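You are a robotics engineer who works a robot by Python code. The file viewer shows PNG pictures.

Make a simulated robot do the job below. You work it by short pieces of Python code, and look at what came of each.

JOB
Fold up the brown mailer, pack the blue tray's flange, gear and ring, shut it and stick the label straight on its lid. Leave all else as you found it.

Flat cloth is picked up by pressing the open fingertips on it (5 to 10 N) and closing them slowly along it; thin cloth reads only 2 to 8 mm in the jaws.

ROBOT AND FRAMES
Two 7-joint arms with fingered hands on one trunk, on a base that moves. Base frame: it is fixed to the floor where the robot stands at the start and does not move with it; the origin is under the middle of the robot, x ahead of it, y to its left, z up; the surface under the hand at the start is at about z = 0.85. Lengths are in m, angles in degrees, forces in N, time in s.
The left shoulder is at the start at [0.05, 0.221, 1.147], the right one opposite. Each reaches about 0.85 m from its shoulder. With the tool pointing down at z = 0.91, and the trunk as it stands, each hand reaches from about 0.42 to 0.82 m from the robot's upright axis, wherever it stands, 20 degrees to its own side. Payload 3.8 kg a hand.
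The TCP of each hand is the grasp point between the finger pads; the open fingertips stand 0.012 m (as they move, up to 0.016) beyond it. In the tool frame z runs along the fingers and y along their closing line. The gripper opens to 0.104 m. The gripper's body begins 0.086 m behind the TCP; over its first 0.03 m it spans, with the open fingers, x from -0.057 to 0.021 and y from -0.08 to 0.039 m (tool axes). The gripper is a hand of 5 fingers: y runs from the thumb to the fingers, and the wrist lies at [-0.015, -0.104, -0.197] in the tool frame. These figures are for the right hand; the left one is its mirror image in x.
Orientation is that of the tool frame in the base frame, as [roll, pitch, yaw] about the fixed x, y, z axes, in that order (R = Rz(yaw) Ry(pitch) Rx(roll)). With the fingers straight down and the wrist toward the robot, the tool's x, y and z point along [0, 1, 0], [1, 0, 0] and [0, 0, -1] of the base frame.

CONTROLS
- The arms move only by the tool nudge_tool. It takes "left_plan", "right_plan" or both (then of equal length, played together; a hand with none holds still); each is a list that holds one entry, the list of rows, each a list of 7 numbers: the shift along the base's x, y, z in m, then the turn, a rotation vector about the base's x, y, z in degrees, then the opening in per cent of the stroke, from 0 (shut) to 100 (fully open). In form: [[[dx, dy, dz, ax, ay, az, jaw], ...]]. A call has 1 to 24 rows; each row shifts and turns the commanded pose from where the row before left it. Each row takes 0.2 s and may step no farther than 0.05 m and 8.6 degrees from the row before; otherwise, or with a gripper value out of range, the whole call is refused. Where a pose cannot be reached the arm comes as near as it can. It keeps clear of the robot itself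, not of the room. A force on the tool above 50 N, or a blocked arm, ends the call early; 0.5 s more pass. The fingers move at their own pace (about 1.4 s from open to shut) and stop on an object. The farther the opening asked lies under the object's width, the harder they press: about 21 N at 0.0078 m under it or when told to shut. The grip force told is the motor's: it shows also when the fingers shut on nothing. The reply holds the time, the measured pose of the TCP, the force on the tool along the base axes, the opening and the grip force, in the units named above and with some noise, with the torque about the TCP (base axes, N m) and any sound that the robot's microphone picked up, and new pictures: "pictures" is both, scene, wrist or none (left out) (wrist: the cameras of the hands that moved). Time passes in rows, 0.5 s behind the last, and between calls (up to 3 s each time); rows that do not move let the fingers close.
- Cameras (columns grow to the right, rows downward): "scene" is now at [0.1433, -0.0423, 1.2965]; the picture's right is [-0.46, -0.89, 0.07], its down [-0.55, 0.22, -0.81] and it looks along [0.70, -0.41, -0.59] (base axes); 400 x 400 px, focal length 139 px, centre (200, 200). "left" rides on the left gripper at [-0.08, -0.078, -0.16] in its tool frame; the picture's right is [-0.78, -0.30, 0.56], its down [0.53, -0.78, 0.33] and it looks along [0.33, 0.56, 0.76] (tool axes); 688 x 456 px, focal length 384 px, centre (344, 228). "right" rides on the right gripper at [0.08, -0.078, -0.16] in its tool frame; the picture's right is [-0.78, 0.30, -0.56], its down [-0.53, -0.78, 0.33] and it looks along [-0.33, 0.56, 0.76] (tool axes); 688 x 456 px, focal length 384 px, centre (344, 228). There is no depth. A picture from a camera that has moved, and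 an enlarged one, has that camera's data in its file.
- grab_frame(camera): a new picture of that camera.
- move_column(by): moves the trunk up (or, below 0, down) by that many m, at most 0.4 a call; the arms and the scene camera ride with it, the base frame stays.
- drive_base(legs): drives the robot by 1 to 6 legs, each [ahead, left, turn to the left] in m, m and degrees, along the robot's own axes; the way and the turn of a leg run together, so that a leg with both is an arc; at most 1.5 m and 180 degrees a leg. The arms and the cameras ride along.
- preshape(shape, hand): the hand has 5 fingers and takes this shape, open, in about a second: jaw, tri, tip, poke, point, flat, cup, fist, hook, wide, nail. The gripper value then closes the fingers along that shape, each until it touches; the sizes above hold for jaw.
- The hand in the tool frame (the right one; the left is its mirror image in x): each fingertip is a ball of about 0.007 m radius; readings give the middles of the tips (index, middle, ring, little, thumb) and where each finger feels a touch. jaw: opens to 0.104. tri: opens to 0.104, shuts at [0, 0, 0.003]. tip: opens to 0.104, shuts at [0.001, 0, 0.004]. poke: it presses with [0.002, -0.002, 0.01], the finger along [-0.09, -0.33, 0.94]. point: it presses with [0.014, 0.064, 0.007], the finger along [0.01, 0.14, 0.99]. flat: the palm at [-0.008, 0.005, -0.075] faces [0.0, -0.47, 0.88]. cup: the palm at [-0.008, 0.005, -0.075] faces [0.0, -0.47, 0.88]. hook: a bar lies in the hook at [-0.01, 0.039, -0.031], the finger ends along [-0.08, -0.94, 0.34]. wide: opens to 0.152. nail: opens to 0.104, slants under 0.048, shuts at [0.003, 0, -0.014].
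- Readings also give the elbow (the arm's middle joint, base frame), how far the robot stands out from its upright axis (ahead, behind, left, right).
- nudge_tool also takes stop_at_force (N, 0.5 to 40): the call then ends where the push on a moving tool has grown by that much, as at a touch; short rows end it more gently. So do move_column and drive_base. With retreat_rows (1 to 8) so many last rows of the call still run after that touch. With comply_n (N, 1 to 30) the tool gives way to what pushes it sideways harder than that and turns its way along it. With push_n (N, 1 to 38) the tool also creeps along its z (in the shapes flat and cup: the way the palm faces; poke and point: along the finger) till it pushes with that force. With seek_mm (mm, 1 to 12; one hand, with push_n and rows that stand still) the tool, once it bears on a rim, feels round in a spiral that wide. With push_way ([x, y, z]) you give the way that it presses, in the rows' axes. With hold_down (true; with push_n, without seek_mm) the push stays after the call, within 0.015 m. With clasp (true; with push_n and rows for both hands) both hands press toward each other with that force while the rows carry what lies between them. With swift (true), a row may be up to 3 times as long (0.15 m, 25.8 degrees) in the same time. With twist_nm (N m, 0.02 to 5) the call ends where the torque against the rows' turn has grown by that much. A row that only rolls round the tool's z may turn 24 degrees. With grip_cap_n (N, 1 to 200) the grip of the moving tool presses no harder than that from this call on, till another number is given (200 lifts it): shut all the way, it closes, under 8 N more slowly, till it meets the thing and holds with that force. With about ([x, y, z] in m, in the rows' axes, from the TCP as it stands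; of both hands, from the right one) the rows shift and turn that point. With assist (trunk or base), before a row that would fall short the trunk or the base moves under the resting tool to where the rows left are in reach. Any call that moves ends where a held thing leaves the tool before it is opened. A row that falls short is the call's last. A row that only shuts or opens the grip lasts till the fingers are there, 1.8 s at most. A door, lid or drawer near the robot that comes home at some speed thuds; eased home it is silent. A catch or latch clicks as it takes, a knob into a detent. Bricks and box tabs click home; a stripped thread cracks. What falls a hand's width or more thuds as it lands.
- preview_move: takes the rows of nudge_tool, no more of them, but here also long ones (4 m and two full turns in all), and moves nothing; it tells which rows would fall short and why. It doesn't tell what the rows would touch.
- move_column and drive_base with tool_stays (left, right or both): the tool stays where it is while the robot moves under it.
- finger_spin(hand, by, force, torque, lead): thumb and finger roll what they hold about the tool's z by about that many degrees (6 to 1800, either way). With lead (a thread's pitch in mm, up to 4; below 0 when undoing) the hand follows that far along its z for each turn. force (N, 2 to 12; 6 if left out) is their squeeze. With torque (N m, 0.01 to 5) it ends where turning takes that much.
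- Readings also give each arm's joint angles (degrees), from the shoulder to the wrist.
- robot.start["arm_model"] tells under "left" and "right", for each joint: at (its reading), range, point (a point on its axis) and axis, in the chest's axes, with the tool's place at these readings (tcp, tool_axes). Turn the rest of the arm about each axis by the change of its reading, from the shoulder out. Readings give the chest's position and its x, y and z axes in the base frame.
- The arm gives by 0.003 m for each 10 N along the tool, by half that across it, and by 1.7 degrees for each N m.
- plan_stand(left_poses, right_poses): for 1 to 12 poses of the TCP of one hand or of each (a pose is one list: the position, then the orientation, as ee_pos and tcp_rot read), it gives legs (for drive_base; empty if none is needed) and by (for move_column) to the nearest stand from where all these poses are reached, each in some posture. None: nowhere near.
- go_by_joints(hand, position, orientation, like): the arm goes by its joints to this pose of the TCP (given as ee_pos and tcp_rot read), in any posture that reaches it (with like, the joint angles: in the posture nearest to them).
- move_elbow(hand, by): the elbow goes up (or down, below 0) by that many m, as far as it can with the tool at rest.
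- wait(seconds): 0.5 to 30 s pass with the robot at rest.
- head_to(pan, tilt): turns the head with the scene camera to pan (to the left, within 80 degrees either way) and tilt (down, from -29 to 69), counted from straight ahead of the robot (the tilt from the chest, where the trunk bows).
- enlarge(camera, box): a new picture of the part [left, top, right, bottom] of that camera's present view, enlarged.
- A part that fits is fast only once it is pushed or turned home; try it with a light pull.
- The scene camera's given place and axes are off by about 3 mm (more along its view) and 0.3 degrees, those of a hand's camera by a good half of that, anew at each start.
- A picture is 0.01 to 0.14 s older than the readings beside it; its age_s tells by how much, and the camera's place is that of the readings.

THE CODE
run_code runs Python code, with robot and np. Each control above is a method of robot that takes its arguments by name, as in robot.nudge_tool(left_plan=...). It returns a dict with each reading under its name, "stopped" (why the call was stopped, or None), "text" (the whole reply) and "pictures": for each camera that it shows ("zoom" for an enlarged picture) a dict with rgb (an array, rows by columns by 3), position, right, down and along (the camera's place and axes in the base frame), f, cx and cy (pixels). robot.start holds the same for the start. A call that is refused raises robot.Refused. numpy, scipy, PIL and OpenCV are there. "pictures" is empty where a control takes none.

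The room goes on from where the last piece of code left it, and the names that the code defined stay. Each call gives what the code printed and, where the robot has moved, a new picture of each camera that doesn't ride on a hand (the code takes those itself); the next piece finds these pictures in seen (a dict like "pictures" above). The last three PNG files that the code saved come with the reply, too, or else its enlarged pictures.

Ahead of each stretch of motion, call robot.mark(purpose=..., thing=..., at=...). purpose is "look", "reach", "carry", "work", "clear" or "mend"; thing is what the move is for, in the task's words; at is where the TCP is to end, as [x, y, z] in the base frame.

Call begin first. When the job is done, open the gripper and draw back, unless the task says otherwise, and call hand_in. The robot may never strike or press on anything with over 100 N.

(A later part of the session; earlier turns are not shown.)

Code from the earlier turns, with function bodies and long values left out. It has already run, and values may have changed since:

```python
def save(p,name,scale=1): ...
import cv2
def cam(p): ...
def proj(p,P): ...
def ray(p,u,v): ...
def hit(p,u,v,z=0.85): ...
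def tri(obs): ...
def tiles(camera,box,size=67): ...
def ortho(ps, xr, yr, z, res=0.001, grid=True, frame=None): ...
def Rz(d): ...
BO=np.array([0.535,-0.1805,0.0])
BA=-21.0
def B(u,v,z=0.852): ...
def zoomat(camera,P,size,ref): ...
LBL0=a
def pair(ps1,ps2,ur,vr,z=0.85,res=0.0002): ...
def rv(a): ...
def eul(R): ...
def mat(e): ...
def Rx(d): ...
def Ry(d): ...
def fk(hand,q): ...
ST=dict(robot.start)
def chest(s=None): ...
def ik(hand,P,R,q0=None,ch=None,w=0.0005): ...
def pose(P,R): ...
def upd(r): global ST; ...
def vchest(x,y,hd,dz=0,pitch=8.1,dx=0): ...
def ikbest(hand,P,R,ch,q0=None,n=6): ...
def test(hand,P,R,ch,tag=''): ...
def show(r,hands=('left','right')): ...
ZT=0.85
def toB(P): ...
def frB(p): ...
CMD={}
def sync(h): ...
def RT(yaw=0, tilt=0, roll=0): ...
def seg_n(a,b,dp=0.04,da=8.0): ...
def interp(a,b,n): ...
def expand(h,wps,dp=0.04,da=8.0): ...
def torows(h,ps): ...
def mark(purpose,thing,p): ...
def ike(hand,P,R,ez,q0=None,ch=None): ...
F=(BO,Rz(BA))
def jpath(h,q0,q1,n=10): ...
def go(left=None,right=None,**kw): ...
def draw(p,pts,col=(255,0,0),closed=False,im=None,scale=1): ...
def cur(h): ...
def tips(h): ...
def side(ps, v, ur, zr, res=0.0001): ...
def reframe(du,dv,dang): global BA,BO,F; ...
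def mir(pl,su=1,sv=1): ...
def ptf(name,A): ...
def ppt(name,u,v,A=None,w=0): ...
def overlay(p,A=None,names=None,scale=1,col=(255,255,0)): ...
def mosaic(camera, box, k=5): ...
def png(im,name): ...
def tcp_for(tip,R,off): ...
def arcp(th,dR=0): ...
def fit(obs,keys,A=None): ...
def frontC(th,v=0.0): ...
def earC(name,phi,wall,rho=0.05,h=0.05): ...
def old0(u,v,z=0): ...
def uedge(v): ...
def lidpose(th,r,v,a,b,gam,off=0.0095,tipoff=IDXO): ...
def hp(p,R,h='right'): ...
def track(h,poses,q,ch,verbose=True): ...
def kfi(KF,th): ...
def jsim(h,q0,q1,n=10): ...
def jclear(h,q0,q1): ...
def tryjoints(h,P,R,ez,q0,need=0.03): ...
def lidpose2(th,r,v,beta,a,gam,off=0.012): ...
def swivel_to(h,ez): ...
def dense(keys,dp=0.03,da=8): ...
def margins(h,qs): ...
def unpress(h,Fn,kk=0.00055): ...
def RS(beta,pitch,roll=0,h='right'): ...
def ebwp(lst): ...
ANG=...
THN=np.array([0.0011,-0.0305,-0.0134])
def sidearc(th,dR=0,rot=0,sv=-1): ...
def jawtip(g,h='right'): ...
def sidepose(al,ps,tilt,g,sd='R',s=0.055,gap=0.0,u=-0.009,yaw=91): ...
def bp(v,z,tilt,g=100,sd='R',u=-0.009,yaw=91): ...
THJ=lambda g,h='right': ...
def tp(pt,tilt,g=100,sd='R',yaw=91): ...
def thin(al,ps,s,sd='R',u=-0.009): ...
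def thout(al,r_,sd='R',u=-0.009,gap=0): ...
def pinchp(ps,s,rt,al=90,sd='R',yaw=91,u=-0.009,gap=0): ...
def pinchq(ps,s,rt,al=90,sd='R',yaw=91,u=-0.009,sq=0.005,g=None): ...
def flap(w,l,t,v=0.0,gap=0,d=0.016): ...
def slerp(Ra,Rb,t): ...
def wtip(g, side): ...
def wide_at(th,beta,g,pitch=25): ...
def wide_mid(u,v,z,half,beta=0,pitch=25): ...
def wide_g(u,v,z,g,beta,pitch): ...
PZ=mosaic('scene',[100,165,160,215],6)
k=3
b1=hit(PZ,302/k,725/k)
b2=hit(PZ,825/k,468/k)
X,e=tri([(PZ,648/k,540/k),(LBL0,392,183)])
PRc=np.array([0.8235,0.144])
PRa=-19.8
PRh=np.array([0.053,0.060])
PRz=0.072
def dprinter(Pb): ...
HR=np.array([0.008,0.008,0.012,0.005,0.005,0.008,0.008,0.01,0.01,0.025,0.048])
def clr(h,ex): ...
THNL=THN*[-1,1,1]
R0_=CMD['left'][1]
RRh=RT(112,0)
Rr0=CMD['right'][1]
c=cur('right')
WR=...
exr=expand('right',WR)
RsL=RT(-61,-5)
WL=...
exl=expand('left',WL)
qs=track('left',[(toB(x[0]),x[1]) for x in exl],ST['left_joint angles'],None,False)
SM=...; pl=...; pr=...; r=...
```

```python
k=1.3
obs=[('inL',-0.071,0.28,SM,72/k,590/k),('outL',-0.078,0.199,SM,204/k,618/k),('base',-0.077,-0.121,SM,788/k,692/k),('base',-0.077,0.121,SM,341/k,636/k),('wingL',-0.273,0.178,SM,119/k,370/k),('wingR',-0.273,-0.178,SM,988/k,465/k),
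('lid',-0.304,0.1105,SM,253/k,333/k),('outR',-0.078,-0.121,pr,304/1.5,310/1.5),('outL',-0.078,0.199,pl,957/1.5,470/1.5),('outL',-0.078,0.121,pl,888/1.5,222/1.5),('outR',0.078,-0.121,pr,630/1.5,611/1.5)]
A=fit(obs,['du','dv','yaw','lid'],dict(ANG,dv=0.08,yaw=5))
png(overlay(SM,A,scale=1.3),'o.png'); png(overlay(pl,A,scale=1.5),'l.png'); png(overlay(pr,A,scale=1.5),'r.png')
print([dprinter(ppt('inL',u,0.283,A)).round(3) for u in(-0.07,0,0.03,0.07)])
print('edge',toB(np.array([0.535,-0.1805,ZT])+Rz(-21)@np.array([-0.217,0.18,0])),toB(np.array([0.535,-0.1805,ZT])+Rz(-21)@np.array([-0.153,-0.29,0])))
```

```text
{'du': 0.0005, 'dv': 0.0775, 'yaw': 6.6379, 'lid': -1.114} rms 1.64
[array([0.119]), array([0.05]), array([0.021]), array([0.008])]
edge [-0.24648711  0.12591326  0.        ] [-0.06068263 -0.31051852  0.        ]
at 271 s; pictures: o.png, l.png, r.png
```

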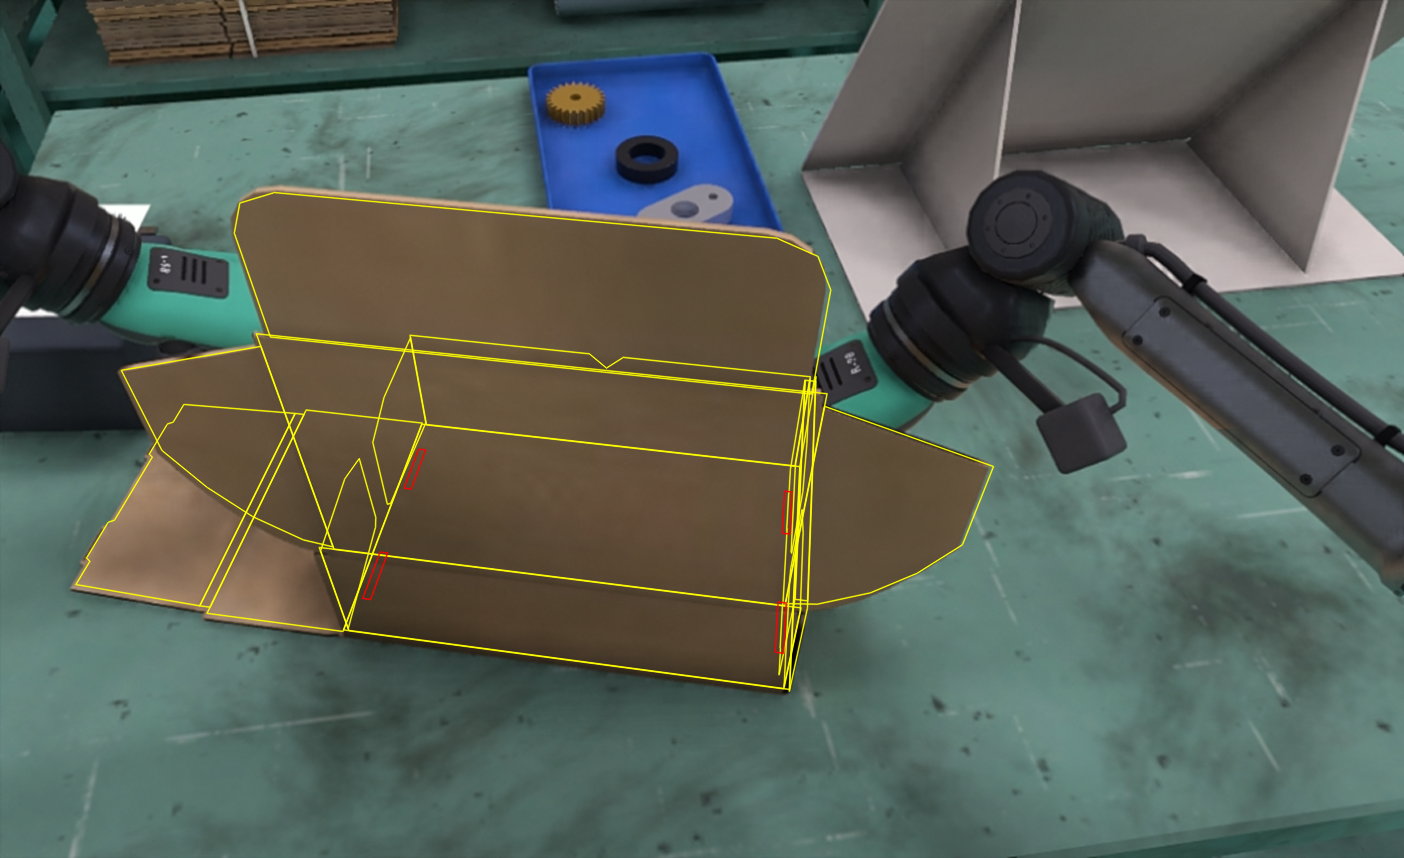

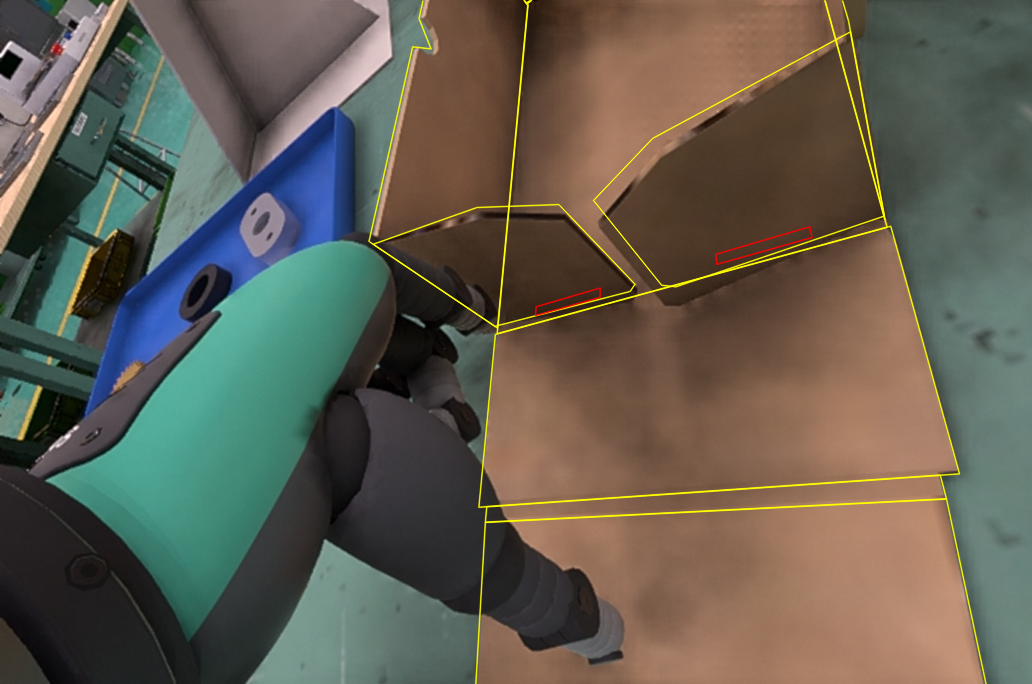

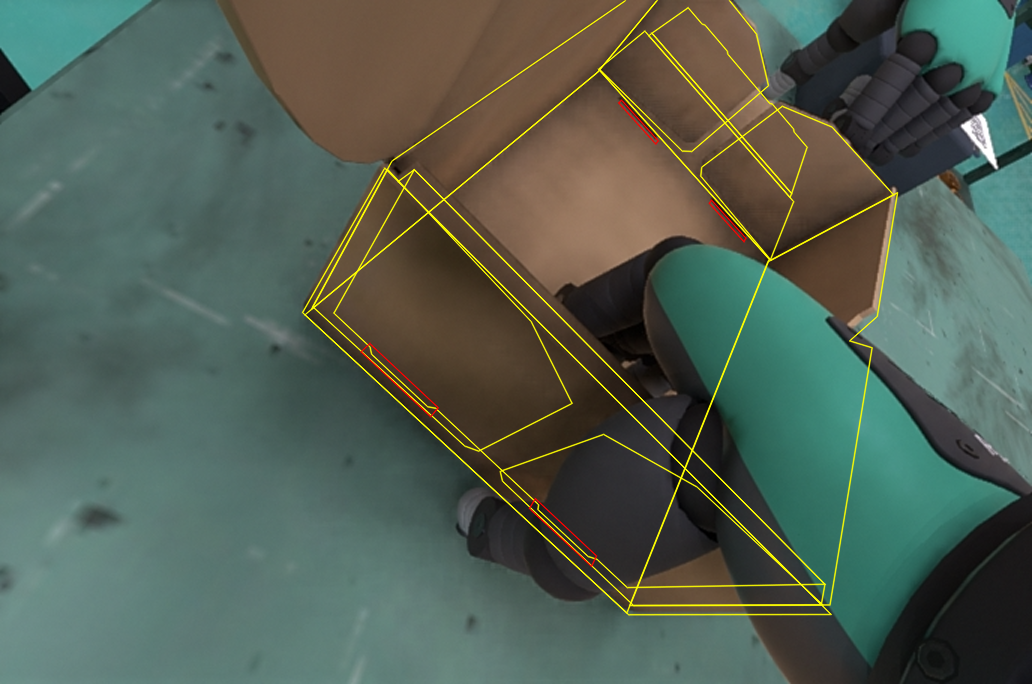

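```python
reframe(0.0005,0.0775,6.64); ANG.update(lid=-1,beL=80,feL=85)
unpress('right',16.2); CMD['right'][2]=25; print(cur('right'))
sync('left'); CMD['left'][2]=100; print('left',cur('left'), toB(frB(cur('left'))+CMD['left'][1]@THNL))
RRh=RT(110,0)
mark('mend','brown mailer',[0.004,-0.17,0.013])
r=go(right=[([0.001,-0.112,0.021],RT(107,0),85,2),([0.004,-0.107,0.020],RRh,85,3),([0.004,-0.107,0.0155],RRh,85,1)],left=[(None,None,44,6)])
p=cur('right')
r=go(right=[(None,None,85,3),(p+[-0.004,-0.068,0],None,85,7),(None,None,85,1)],push_n=9)
r=go(right=[(None,None,85,4)],push_n=24,hold_down=True); show(r,['left']); print(r['right_fingertips'],r['right_wrist_torque'])
A=dict(ANG,du=-0.004,dv=-0.068)
pl=robot.grab_frame(camera='left')['pictures']['left']; png(overlay(pl,A,scale=1.5),'l.png')
pr=robot.grab_frame(camera='right')['pictures']['right']; png(overlay(pr,A,scale=1.5),'r.png')
SM=mosaic('scene',[120,150,300,260],6); png(overlay(SM,A,scale=1.3),'o.png')
```

```text
[-0.00041669 -0.11366215  0.00620255]
left [0.03427431 0.1863372  0.03      ] [0.02129228 0.21509365 0.04074959]
t 273.6 stopped: None
  >> left joints allow a turn about the tool's z of: [50.0, -220.0]
  >> right joints allow a turn about the tool's z of: [170.0, -110.0]
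  >> stops so far: 1
left box [0.0349 0.1864 0.03  ] F(box) [-0.1 -0.2  0.2] w 0.044 g 0.1 nail q [57.8, 44.4, -59.5, 69.8, 103.8, -64.5, -67.2] elb [-0.32  0.34  0.26]
    left joints allow a turn about the tool's z of [50.0, -220.0]
    idx [0.0447 0.1595 0.0464] thumb [0.0215 0.2151 0.0413]
right box [ 0.0034 -0.11    0.0174] F(box) [-1.3 -0.6  0. ] w 0.0904 g 0.1 jaw q [46.8, 29.3, -46.5, 80.8, 82.1, -82.8, -68.0] elb [-0.21 -0.4   0.2 ]
    right joints allow a turn about the tool's z of [170.0, -110.0]
    idx [-0.0196 -0.063   0.0128] thumb [ 0.0214 -0.1587  0.0149]
    left cmd-meas mm [-0.7 -0.   0. ] deg 0.1
    right cmd-meas mm [ 0.6  3.  -1.9] deg 1.1
t 276.2 stopped: None
  >> right joints allow a turn about the tool's z of: [180.0, -120.0]
  >> stops so far: 1
right box [ 0.0005 -0.1758  0.0143] F(box) [-0.3  1.7  9.2] w 0.0891 g 0.1 jaw q [41.9, 38.1, -41.8, 84.6, 86.8, -83.9, -73.9] elb [-0.23 -0.45  0.21]
    right_touch [None, [-0.0105, 0.0512, 0.0117], None, None, None]
    right joints allow a turn about the tool's z of [180.0, -120.0]
    idx [-0.0225 -0.1289  0.0107] thumb [ 0.0186 -0.2245  0.0108]
    right cmd-meas mm [0. 0. 0.] deg 0.0
t 277.6 stopped: None
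  >> right joints allow a turn about the tool's z of: [190.0, -120.0]
  >> stops so far: 1
right box [-0.0014 -0.1737  0.0134] F(box) [-1.2 -0.9 23.5] w 0.089 g 0.1 jaw q [41.4, 37.9, -41.3, 83.8, 87.7, -83.4, -75.3] elb [-0.23 -0.44  0.2 ]
    right_mean force [-0.55, 1.32, 19.29]
    right_still pressing with 24
    right_touch [None, [-0.009, 0.0506, 0.0111], None, None, None]
    right joints allow a turn about the tool's z of [190.0, -120.0]
    idx [-0.0245 -0.1267  0.011 ] thumb [ 0.0168 -0.2222  0.0087]
    right cmd-meas mm [0. 0. 0.] deg 0.0
t 277.6 stopped: None
  >> right joints allow a turn about the tool's z of: [190.0, -120.0]
  >> stops so far: 1
left box [0.0326 0.1876 0.0308] F(box) [0.5 0.3 0.8] w 0.044 g 0.0 nail q [57.7, 44.4, -59.5, 69.8, 103.9, -64.5, -67.2] elb [-0.32  0.34  0.26]
    left_mean force [-0.1, -0.23, -0.06]
    idx [0.0424 0.1607 0.0472] thumb [0.0191 0.2163 0.0421]
[[0.0058, 0.052, 0.0039], [-0.0104, 0.0498, 0.0031], [-0.0282, 0.0512, 0.0], [-0.0423, 0.0487, -0.0156], [-0.0006, -0.0519, 0.0032]] [1.12, -0.39, 0.07]
at 278 s; pictures: scene, l.png, r.png, o.png
```

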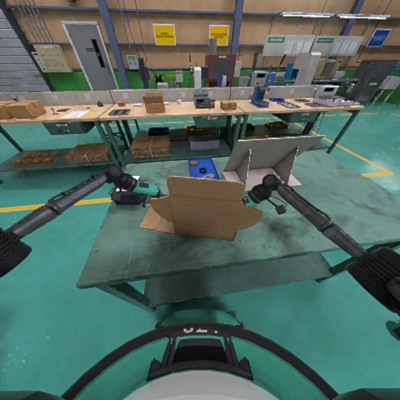

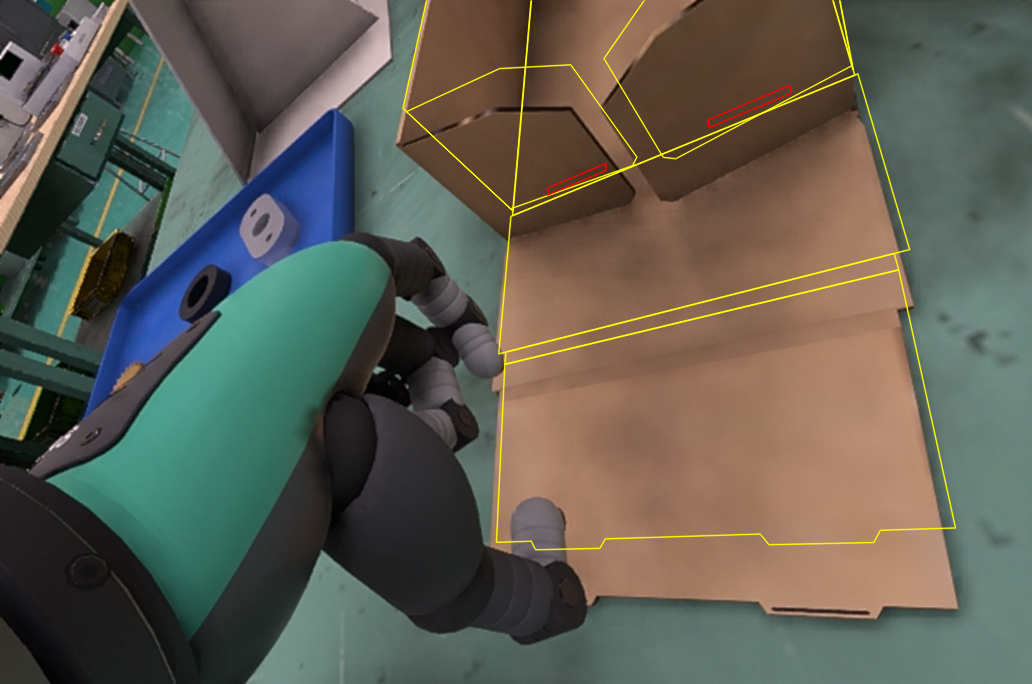

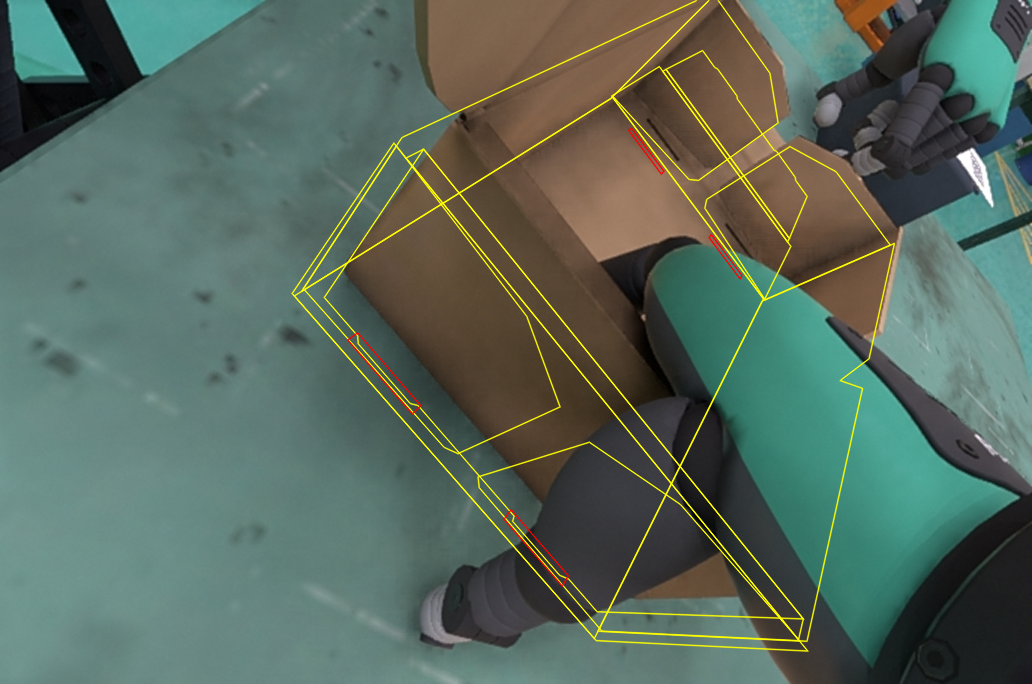

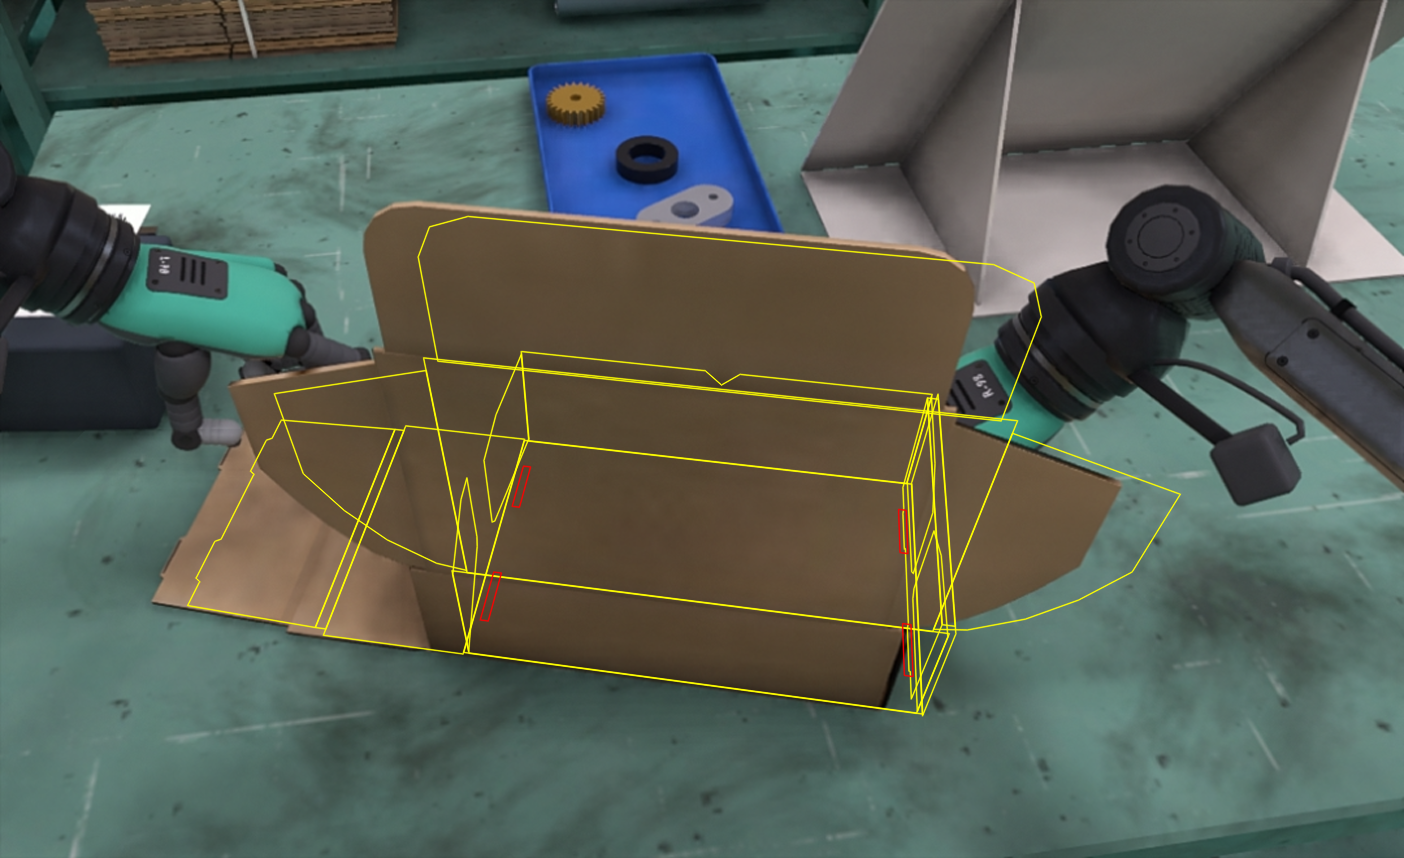

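```python
k=1.3
obs=[('inL',-0.071,0.28,SM,153/k,602/k),('outL',-0.078,0.199,SM,288/k,632/k),('base',-0.077,-0.121,SM,885/k,709/k),('base',-0.077,0.121,SM,428/k,648/k),
('outR',-0.078,-0.121,pr,344/1.5,270/1.5),('outL',-0.078,0.199,pl,913/1.5,305/1.5),('outL',-0.078,0.121,pl,857/1.5,110/1.5),('inL',-0.071,0.28,pl,958/1.5,608/1.5),('inL',-0.025,0.28,pl,761/1.5,603/1.5),('inL',0.025,0.28,pl,598/1.5,597/1.5)]
A=fit(obs,['du','dv','yaw'],dict(A))
reframe(A['du'],A['dv'],A['yaw']); print(BO,BA)
png(overlay(pl,ANG,scale=1.5),'l.png')
o=ortho([pl],(-0.1,0.1),(0.1,0.33),0.8515,res=0.00025,frame=F,grid=0.02); png(o,'o.png')
print(tips('left').round(4),tips('right').round(4),toB([0.755,0.106,ZT]))
```

```text
{'du': -0.0014, 'dv': -0.0497, 'yaw': -0.0836} rms 1.71
[ 0.54143653 -0.16245522  0.        ] -29.750512702164396
[[0.0435 0.2105 0.0472]
 [0.0388 0.2482 0.0778]
 [0.0528 0.2576 0.0856]
 [0.0616 0.2635 0.0919]
 [0.0202 0.2661 0.0421]] [[-0.023  -0.077   0.011 ]
 [-0.007  -0.0736  0.0118]
 [ 0.0093 -0.0663  0.0151]
 [ 0.0234 -0.0643  0.0307]
 [ 0.0185 -0.1724  0.0087]] [0.05220061 0.33904669 0.        ]
at 278 s; pictures: l.png, o.png
```

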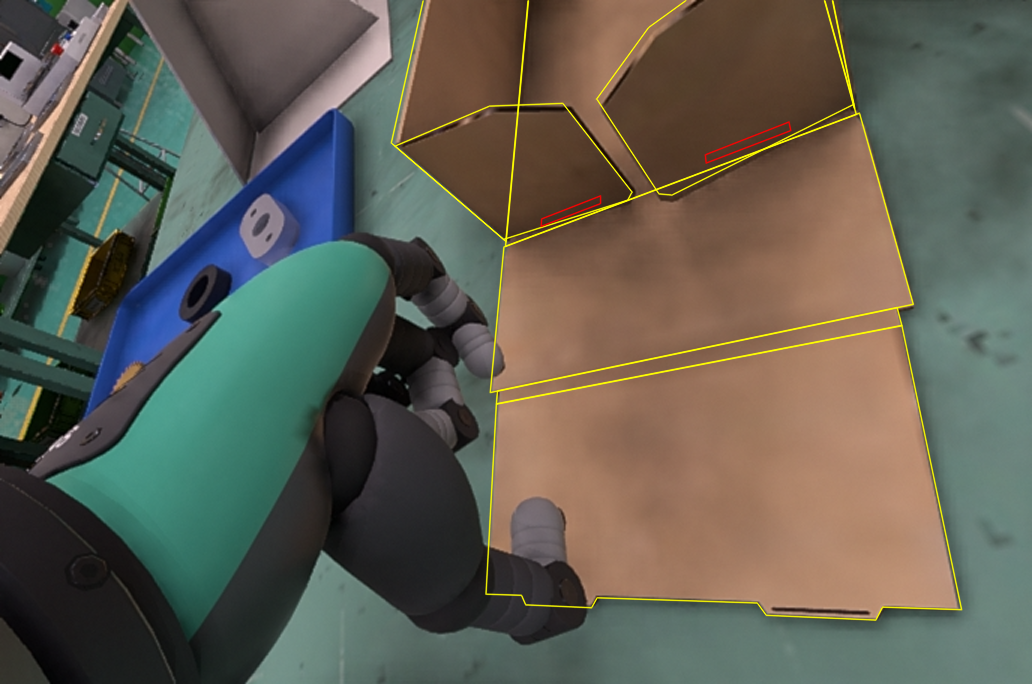

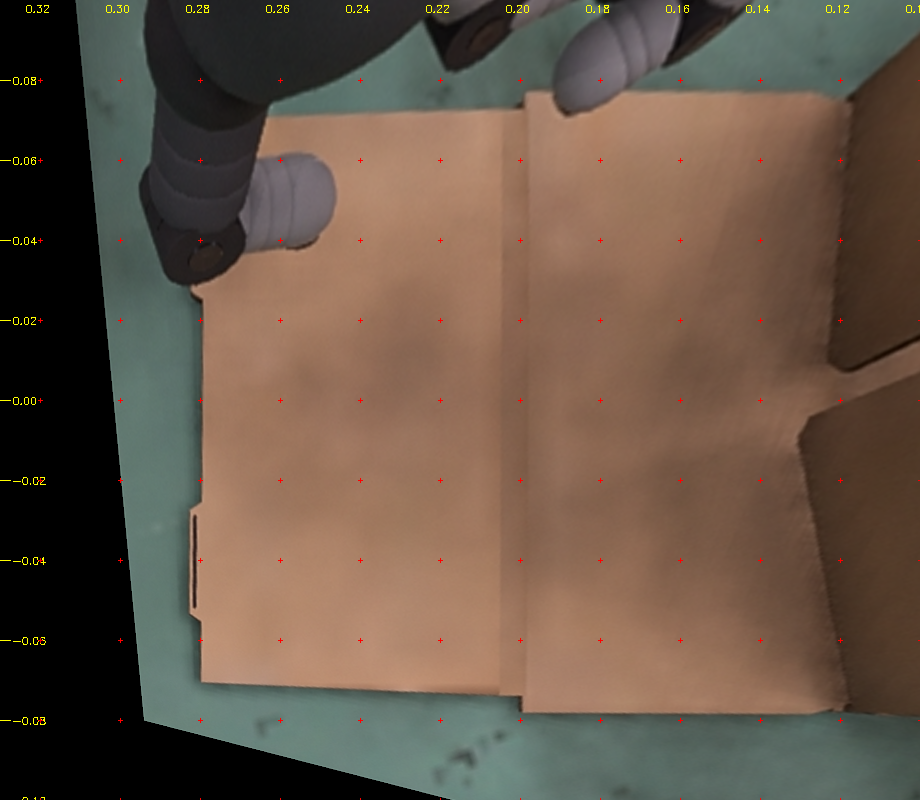

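```python
sync('left'); CMD['left'][2]=44; RsL=RT(-64,-5)
mark('reach','left side panel of the mailer',tcp_for([-0.005,0.292,0.007],RsL,THNL))
r=go(left=[(tcp_for([-0.003,0.291,0.026],RsL,THNL),RsL,44),(tcp_for([-0.005,0.293,0.014],RsL,THNL),RsL,44)],quiet=True)
r=go(left=[(tcp_for([-0.005,0.292,0.004],RsL,THNL),RsL,44,5)],stop_at_force=3)
p=cur('left'); tv=tips('left')[4][1]
mark('work','left side panel of the mailer',p+[0,0.2772-tv,0])
r=go(left=[(None,None,None,1),(p+[0,0.2772-tv,0],None,None,10),(None,None,None,2)],push_n=4); show(r,['right']); print(r['left_fingertips'][4])
pl=robot.grab_frame(camera='left')['pictures']['left']
a=zoomat('left',frB([-0.005,0.28,0.003]),130,pl); png(overlay(a,ANG,scale=1.5),'z1.png'); png(overlay(pl,ANG,scale=1.5),'l.png')
```

```text
t 280.9 stopped: stopped in row 5 (left hand): the force on the tool changed by as much as was asked; the commanded pose now lies on the row's line, as far along as the tool got
  >> left joints allow a turn about the tool's z of: [60.0, -240.0]
  >> stops so far: 1
  >> stopped in row 5 (left hand): the force on the tool changed by as much as was asked; the commanded pose now lies on the row's line, as far along as the tool got
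left box [ 0.0112  0.2657 -0.0039] F(box) [ 1.  -0.3  0.5] w 0.0457 g 0.0 nail q [51.5, 48.7, -57.7, 72.0, 104.5, -60.1, -69.1] elb [-0.35  0.4   0.25]
    left_touch [None, None, None, None, [0.0014, -0.03, -0.0058]]
    left joints allow a turn about the tool's z of [60.0, -240.0]
    idx [0.0224 0.2394 0.0125] thumb [-0.0035  0.294   0.0078]
    left cmd-meas mm [0. 0. 0.] deg 0.0
t 284.1 stopped: None
  >> left joints allow a turn about the tool's z of: [70.0, -230.0]
  >> stops so far: 1
left box [ 0.0118  0.2547 -0.0038] F(box) [-0.1 12.   0.2] w 0.0441 g 0.0 nail q [51.2, 48.5, -57.9, 73.9, 103.1, -58.9, -67.0] elb [-0.35  0.4   0.25]
    left_mean force [6.56, 13.01, 2.11]
    left_touch [None, None, None, None, [-0.0062, -0.0262, -0.0075]]
    left joints allow a turn about the tool's z of [70.0, -230.0]
    idx [0.0231 0.2284 0.0126] thumb [-0.0025  0.2824  0.0077]
    left cmd-meas mm [0. 0. 0.] deg 0.0
t 284.1 stopped: None
  >> left joints allow a turn about the tool's z of: [70.0, -230.0]
  >> stops so far: 1
right box [ 0.0015 -0.127   0.0131] F(box) [-0.3 -5.5 25. ] w 0.0894 g 0.2 jaw q [41.4, 38.1, -41.0, 83.7, 87.9, -83.6, -75.6] elb [-0.23 -0.4   0.2 ]
    right_mean force [-3.13, -5.25, 25.42]
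    right_still pressing with 24
    right_touch [None, [-0.008, 0.051, 0.0118], None, None, None]
    idx [-0.0218 -0.08    0.0106] thumb [ 0.0197 -0.1754  0.0085]
[-0.0006, -0.0301, -0.0141]
at 284 s; pictures: scene, z1.png, l.png
```

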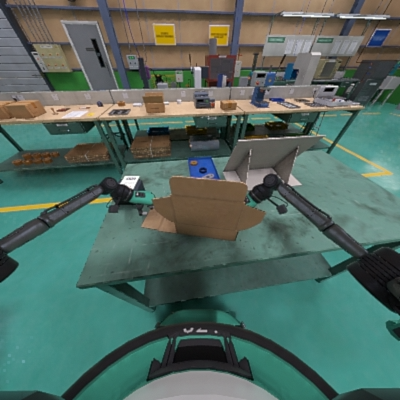

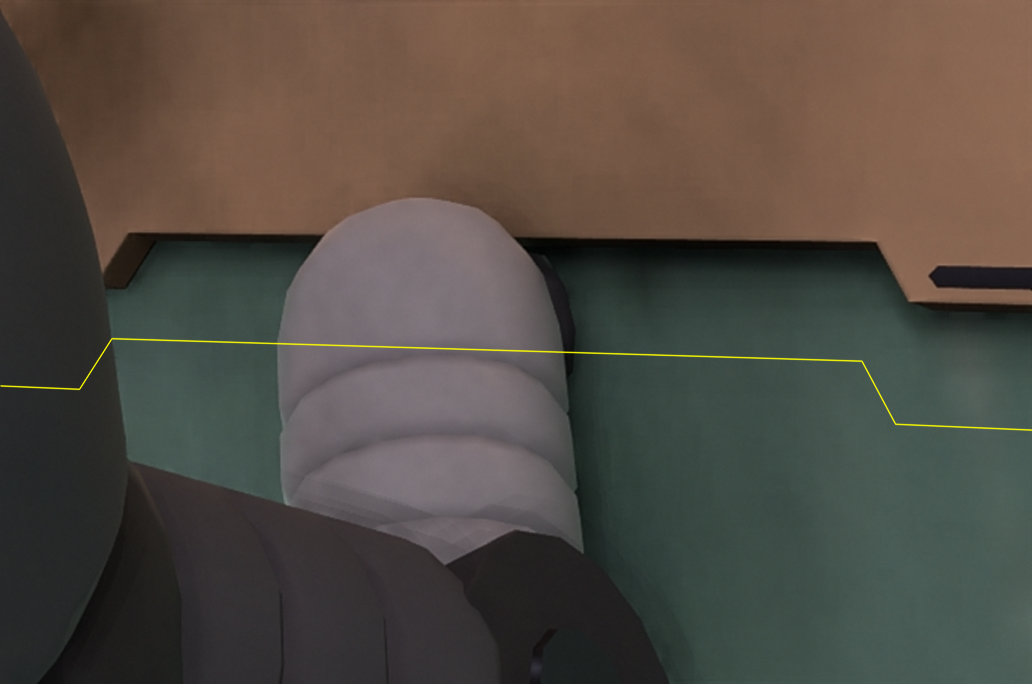

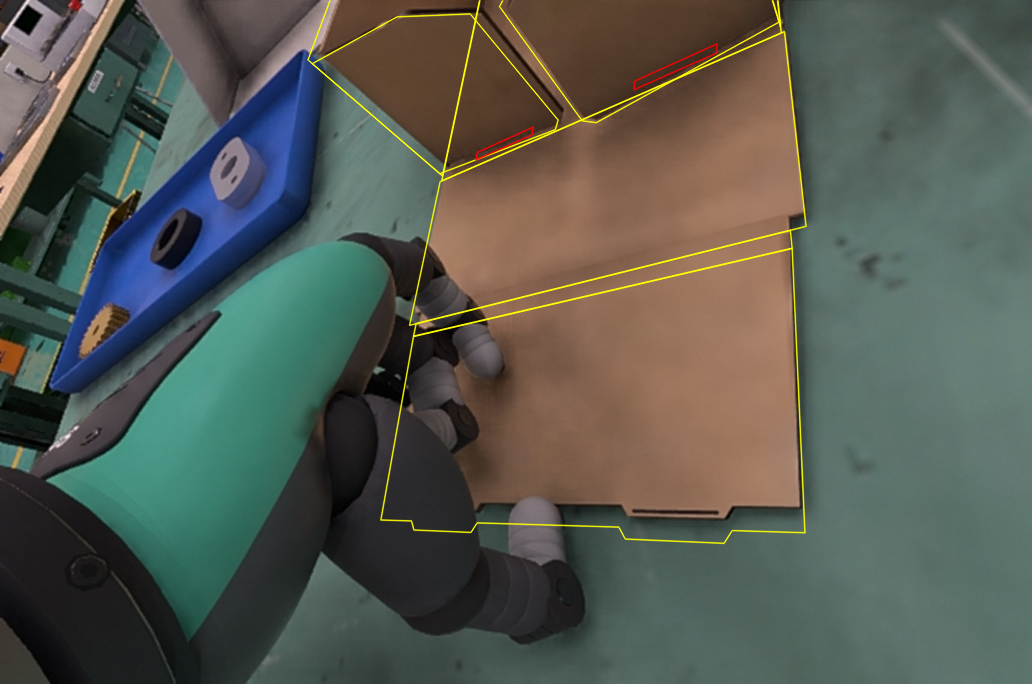

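```python
for x,y in((200,234),(700,240)): print(toB(hit(a,x/1.5,y/1.5,0.852)).round(4))
print(tips('left')[4].round(4), toB(np.array(ST['left_ee_pos'])+mat(ST['left_tcp_rot'])@np.array([-0.0062,-0.0262,-0.0075])).round(4))
z=mosaic('left',[325,318,395,368],6); im=np.clip((z['rgb']/255)**0.5*255,0,255).astype('uint8'); png(cv2.resize(im,None,fx=2.4,fy=2.4,interpolation=cv2.INTER_CUBIC),'z.png')
ps=robot.grab_frame(camera='scene')['pictures']['scene']; print(proj(ps,frB([-0.003,0.278,0.002])))
z=mosaic('scene',[135,195,165,225],6); png(cv2.resize(z['rgb'],None,fx=5,fy=5,interpolation=cv2.INTER_CUBIC),'z2.png')
```

```text
[0.0188 0.2739 0.002 ]
[-0.0154  0.2741  0.002 ]
[-0.0025  0.2824  0.0077] [-0.0055  0.276   0.0014]
[147.25891988 214.34625429]
at 284 s; pictures: z.png, z2.png
```

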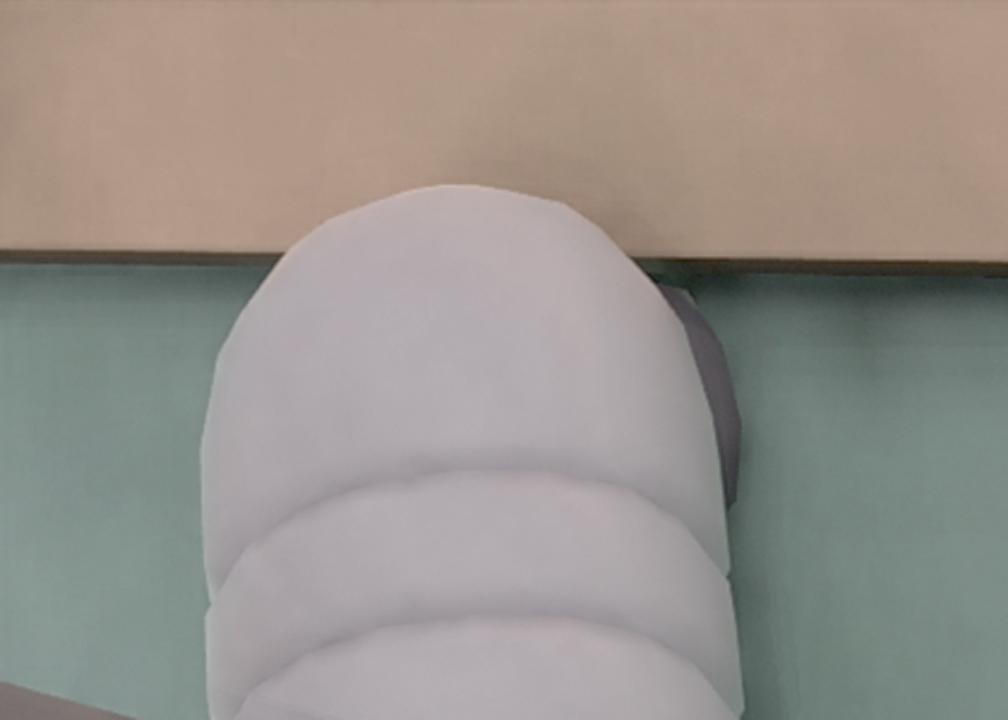

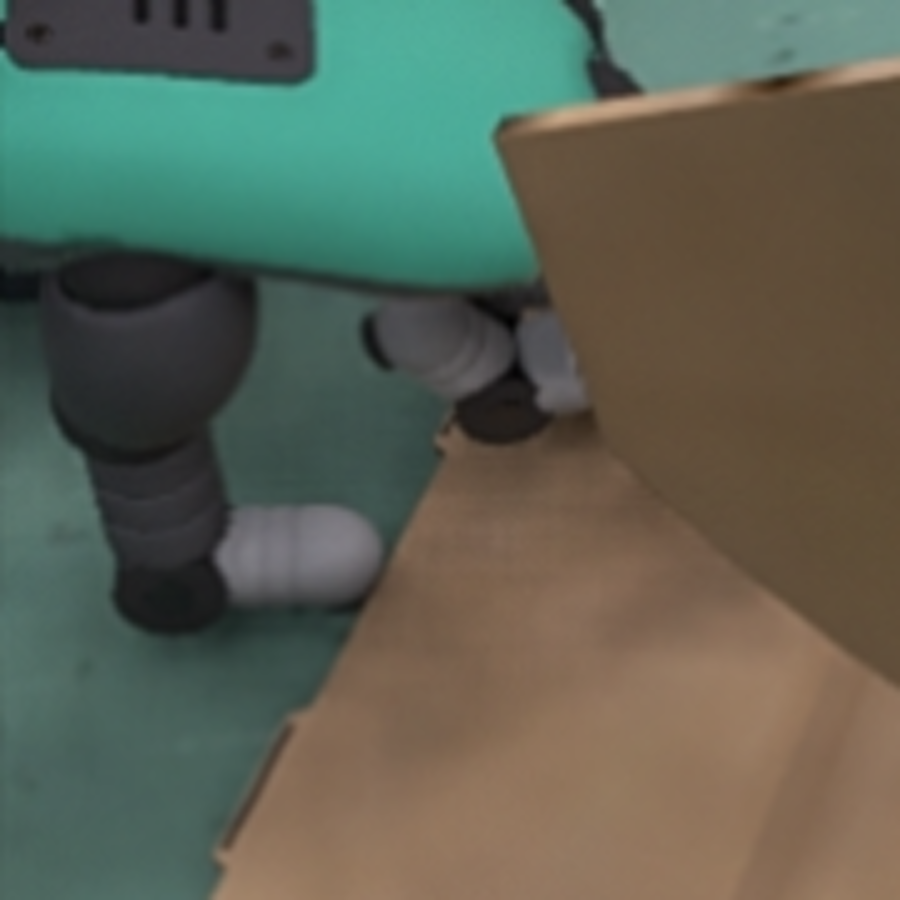

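```python
mark('mend','left side panel of the mailer',cur('left'))
r=go(right=[(None,None,85,3)],push_n=32,hold_down=True,quiet=True)
sync('left'); th=tips('left')[4]; TH_=np.array([-0.0006,-0.0301,-0.0138])
RsL=RT(-62,-4.5,11)
th0=cur('left')+Rz(BA).T@CMD['left'][1]@TH_
r=go(left=[(tcp_for(th0+[0,0.008,0],RT(-63,-5,5),TH_),RT(-63,-5,5),44,2),(tcp_for(th0+[0,0.009,0],RsL,TH_),RsL,44,2),(None,None,None,2)],push_n=7,push_way=[0,0,-1]); print(r['left_fingertips'][4])
tv=tips('left')[4][1]; p=cur('left')
r=go(left=[(p+[0,0.2745-tv,0],None,None,9),(None,None,None,2)],push_n=7,push_way=[0,0,-1]); show(r,['right']); print(r['left_fingertips'][4])
pl=robot.grab_frame(camera='left')['pictures']['left']
a=zoomat('left',frB([-0.005,0.276,0.003]),130,pl); png(overlay(a,ANG,scale=1.5),'z1.png'); png(overlay(pl,ANG,scale=1.5),'l.png')
```

```text
t 286.8 stopped: None
  >> left joints allow a turn about the tool's z of: [130.0, -260.0]
  >> stops so far: 1
left box [ 0.0162  0.256  -0.0041] F(box) [-0.6 -1.8  7.1] w 0.0447 g 0.1 nail q [47.3, 53.7, -58.1, 84.1, 95.5, -46.6, -63.2] elb [-0.37  0.42  0.25]
    left_mean force [0.64, 0.69, 7.46]
    left_touch [[-0.0049, 0.0265, -0.0063], None, None, None, [-0.0035, -0.0313, -0.0077]]
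    left joints allow a turn about the tool's z of [130.0, -260.0]
    idx [0.0263 0.2287 0.0115] thumb [-0.0022  0.2812  0.0085]
    left cmd-meas mm [0. 0. 0.] deg 0.0
[-0.0015, -0.0299, -0.0154]
t 289.5 stopped: None
  >> left joints allow a turn about the tool's z of: [130.0, -260.0]
  >> stops so far: 1
left box [ 0.0156  0.2539 -0.004 ] F(box) [-0.4  7.2  7.6] w 0.0469 g 0.0 nail q [47.4, 53.6, -58.2, 84.8, 94.6, -46.6, -62.2] elb [-0.37  0.42  0.25]
    left_mean force [3.22, 6.4, 6.94]
    left_touch [[-0.0037, 0.0269, -0.0056], None, None, None, [-0.0063, -0.0281, -0.0083]]
    left joints allow a turn about the tool's z of [130.0, -260.0]
    idx [0.0257 0.2266 0.0115] thumb [-0.0014  0.2807  0.0083]
    left cmd-meas mm [0. 0. 0.] deg 0.0
t 289.5 stopped: None
  >> left joints allow a turn about the tool's z of: [130.0, -260.0]
  >> stops so far: 1
right box [ 0.0026 -0.1284  0.0119] F(box) [  0.5 -10.5  30.6] w 0.0862 g 0.1 jaw q [41.2, 38.0, -40.8, 83.2, 88.1, -83.4, -76.3] elb [-0.23 -0.4   0.2 ]
    right_mean force [-4.83, -8.47, 30.9]
    right_still pressing with 32
    right_touch [None, [-0.0081, 0.0525, 0.0103], None, None, None]
    idx [-0.0204 -0.0825  0.0094] thumb [ 0.0222 -0.1766  0.008 ]
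[0.0003, -0.0307, -0.0148]
at 290 s; pictures: scene, z1.png, l.png
```

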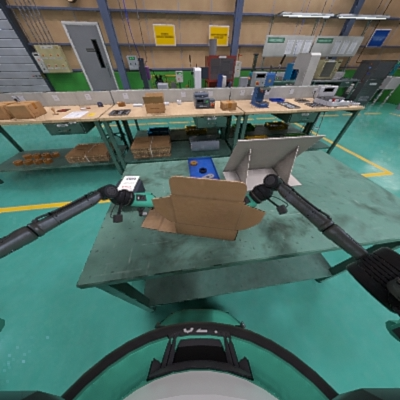

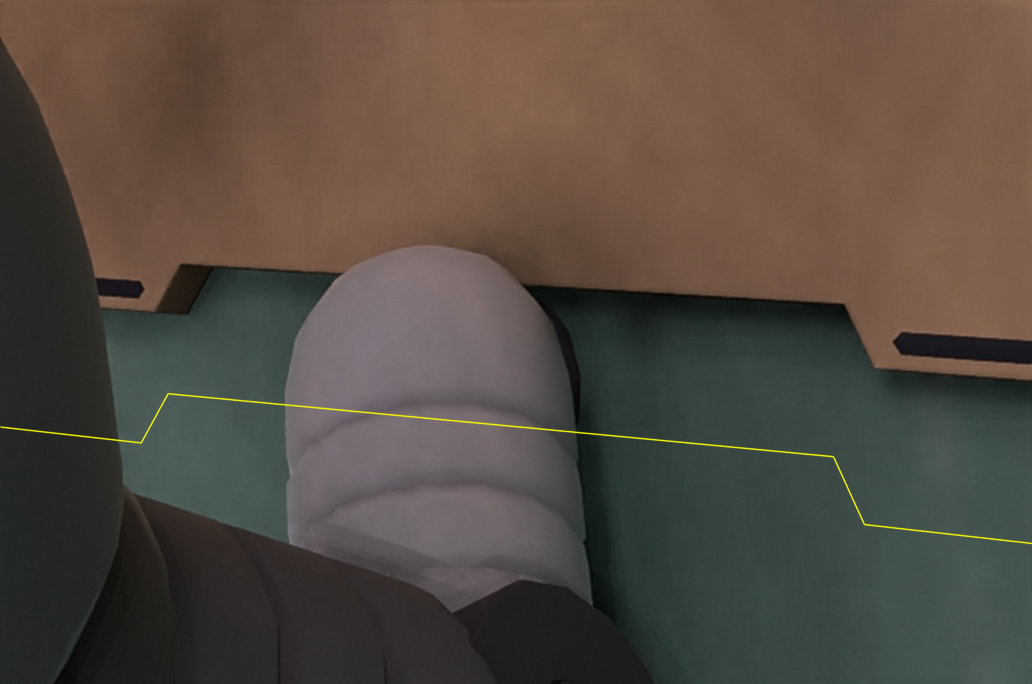

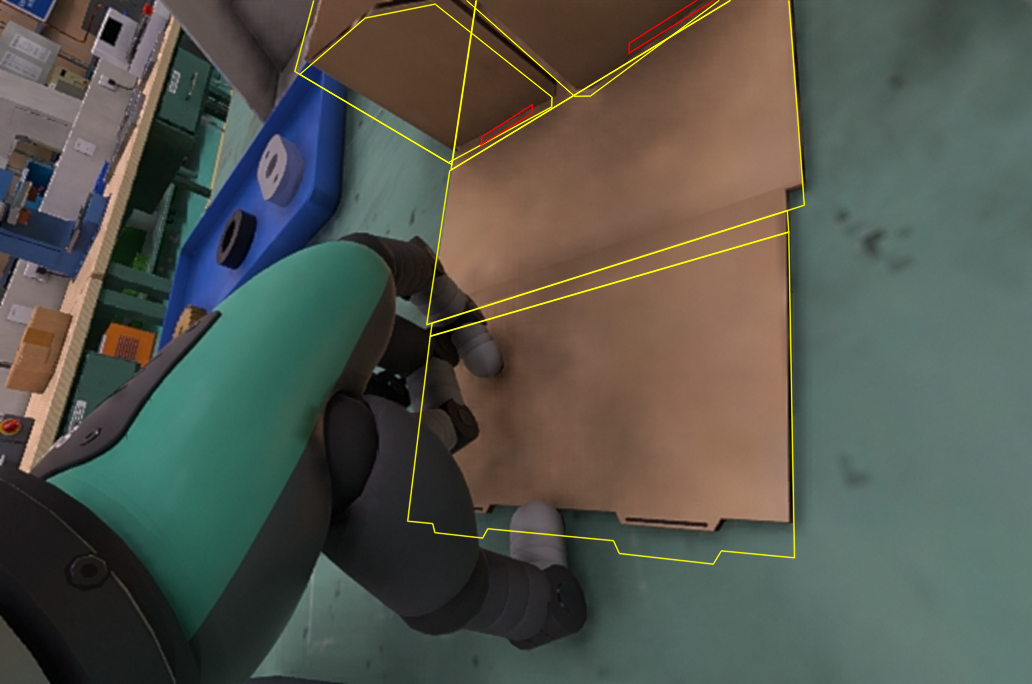

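```python
reframe(0.0,-0.0072,0.0); sync('left')
NTL=np.array([-0.006,-0.027,-0.008])
R0s=CMD['left'][1].copy(); n0=cur('left')+Rz(BA).T@R0s@NTL; print(n0)
def sidearcL(th,dR=0,rot=0,dyaw=0,droll=0):
    t=np.radians(th); R_=0.0775
    n=n0+np.array([0,((R_+dR)*np.cos(t)-R_),(R_+dR)*np.sin(t)])
    Rb=Rz(BA).T@R0s; ax=Rb[:,1]
    Rr=Rz(BA)@Rx(rot)@Rz(dyaw)@rv(ax*np.radians(droll))@Rb
    return (tcp_for(n,Rr,NTL),Rr,44)
wp=[sidearcL(t,d,ro) for t,d,ro in((3,-0.002,0),(6,-0.002,1),(9,-0.0015,2),(14,-0.001,4),(21,0.0,7))]
mark('work','left side panel of the mailer',wp[-1][0])
r=go(left=wp+[(None,None,None,1)]); print(r['left_fingertips'][4]); show(r,['right'])
pl=robot.grab_frame(camera='left')['pictures']['left']; png(overlay(pl,dict(ANG,rollL=9,inL=9),scale=1.5),'l.png')
```

```text
[-0.00375063  0.28182272  0.00075824]
t 291.2 stopped: None
  >> left joints allow a turn about the tool's z of: [140.0, -260.0]
  >> stops so far: 1
left box [0.0156 0.2584 0.0185] F(box) [1.4 9.1 1.4] w 0.0453 g 0.1 nail q [51.5, 54.9, -60.8, 90.9, 83.6, -49.4, -51.4] elb [-0.37  0.43  0.26]
    left_touch [None, None, None, None, [-0.0074, -0.0269, -0.007]]
    left joints allow a turn about the tool's z of [140.0, -260.0]
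    idx [0.0257 0.2294 0.0306] thumb [-0.0026  0.2832  0.0339]
    left cmd-meas mm [ 0.1 -1.7  2.8] deg 0.1
[-0.0008, -0.031, -0.015]
t 291.2 stopped: None
  >> left joints allow a turn about the tool's z of: [140.0, -260.0]
  >> stops so far: 1
right box [ 0.0023 -0.1203  0.0125] F(box) [ -1.9 -10.6  32.6] w 0.0863 g 0.1 jaw q [41.2, 38.0, -40.8, 83.1, 88.3, -83.5, -76.4] elb [-0.23 -0.39  0.2 ]
    right_still pressing with 32
    right_touch [None, [-0.0082, 0.0511, 0.0121], None, None, None]
    idx [-0.0206 -0.0744  0.01  ] thumb [ 0.0201 -0.1682  0.0083]
at 291 s; pictures: scene, l.png
```

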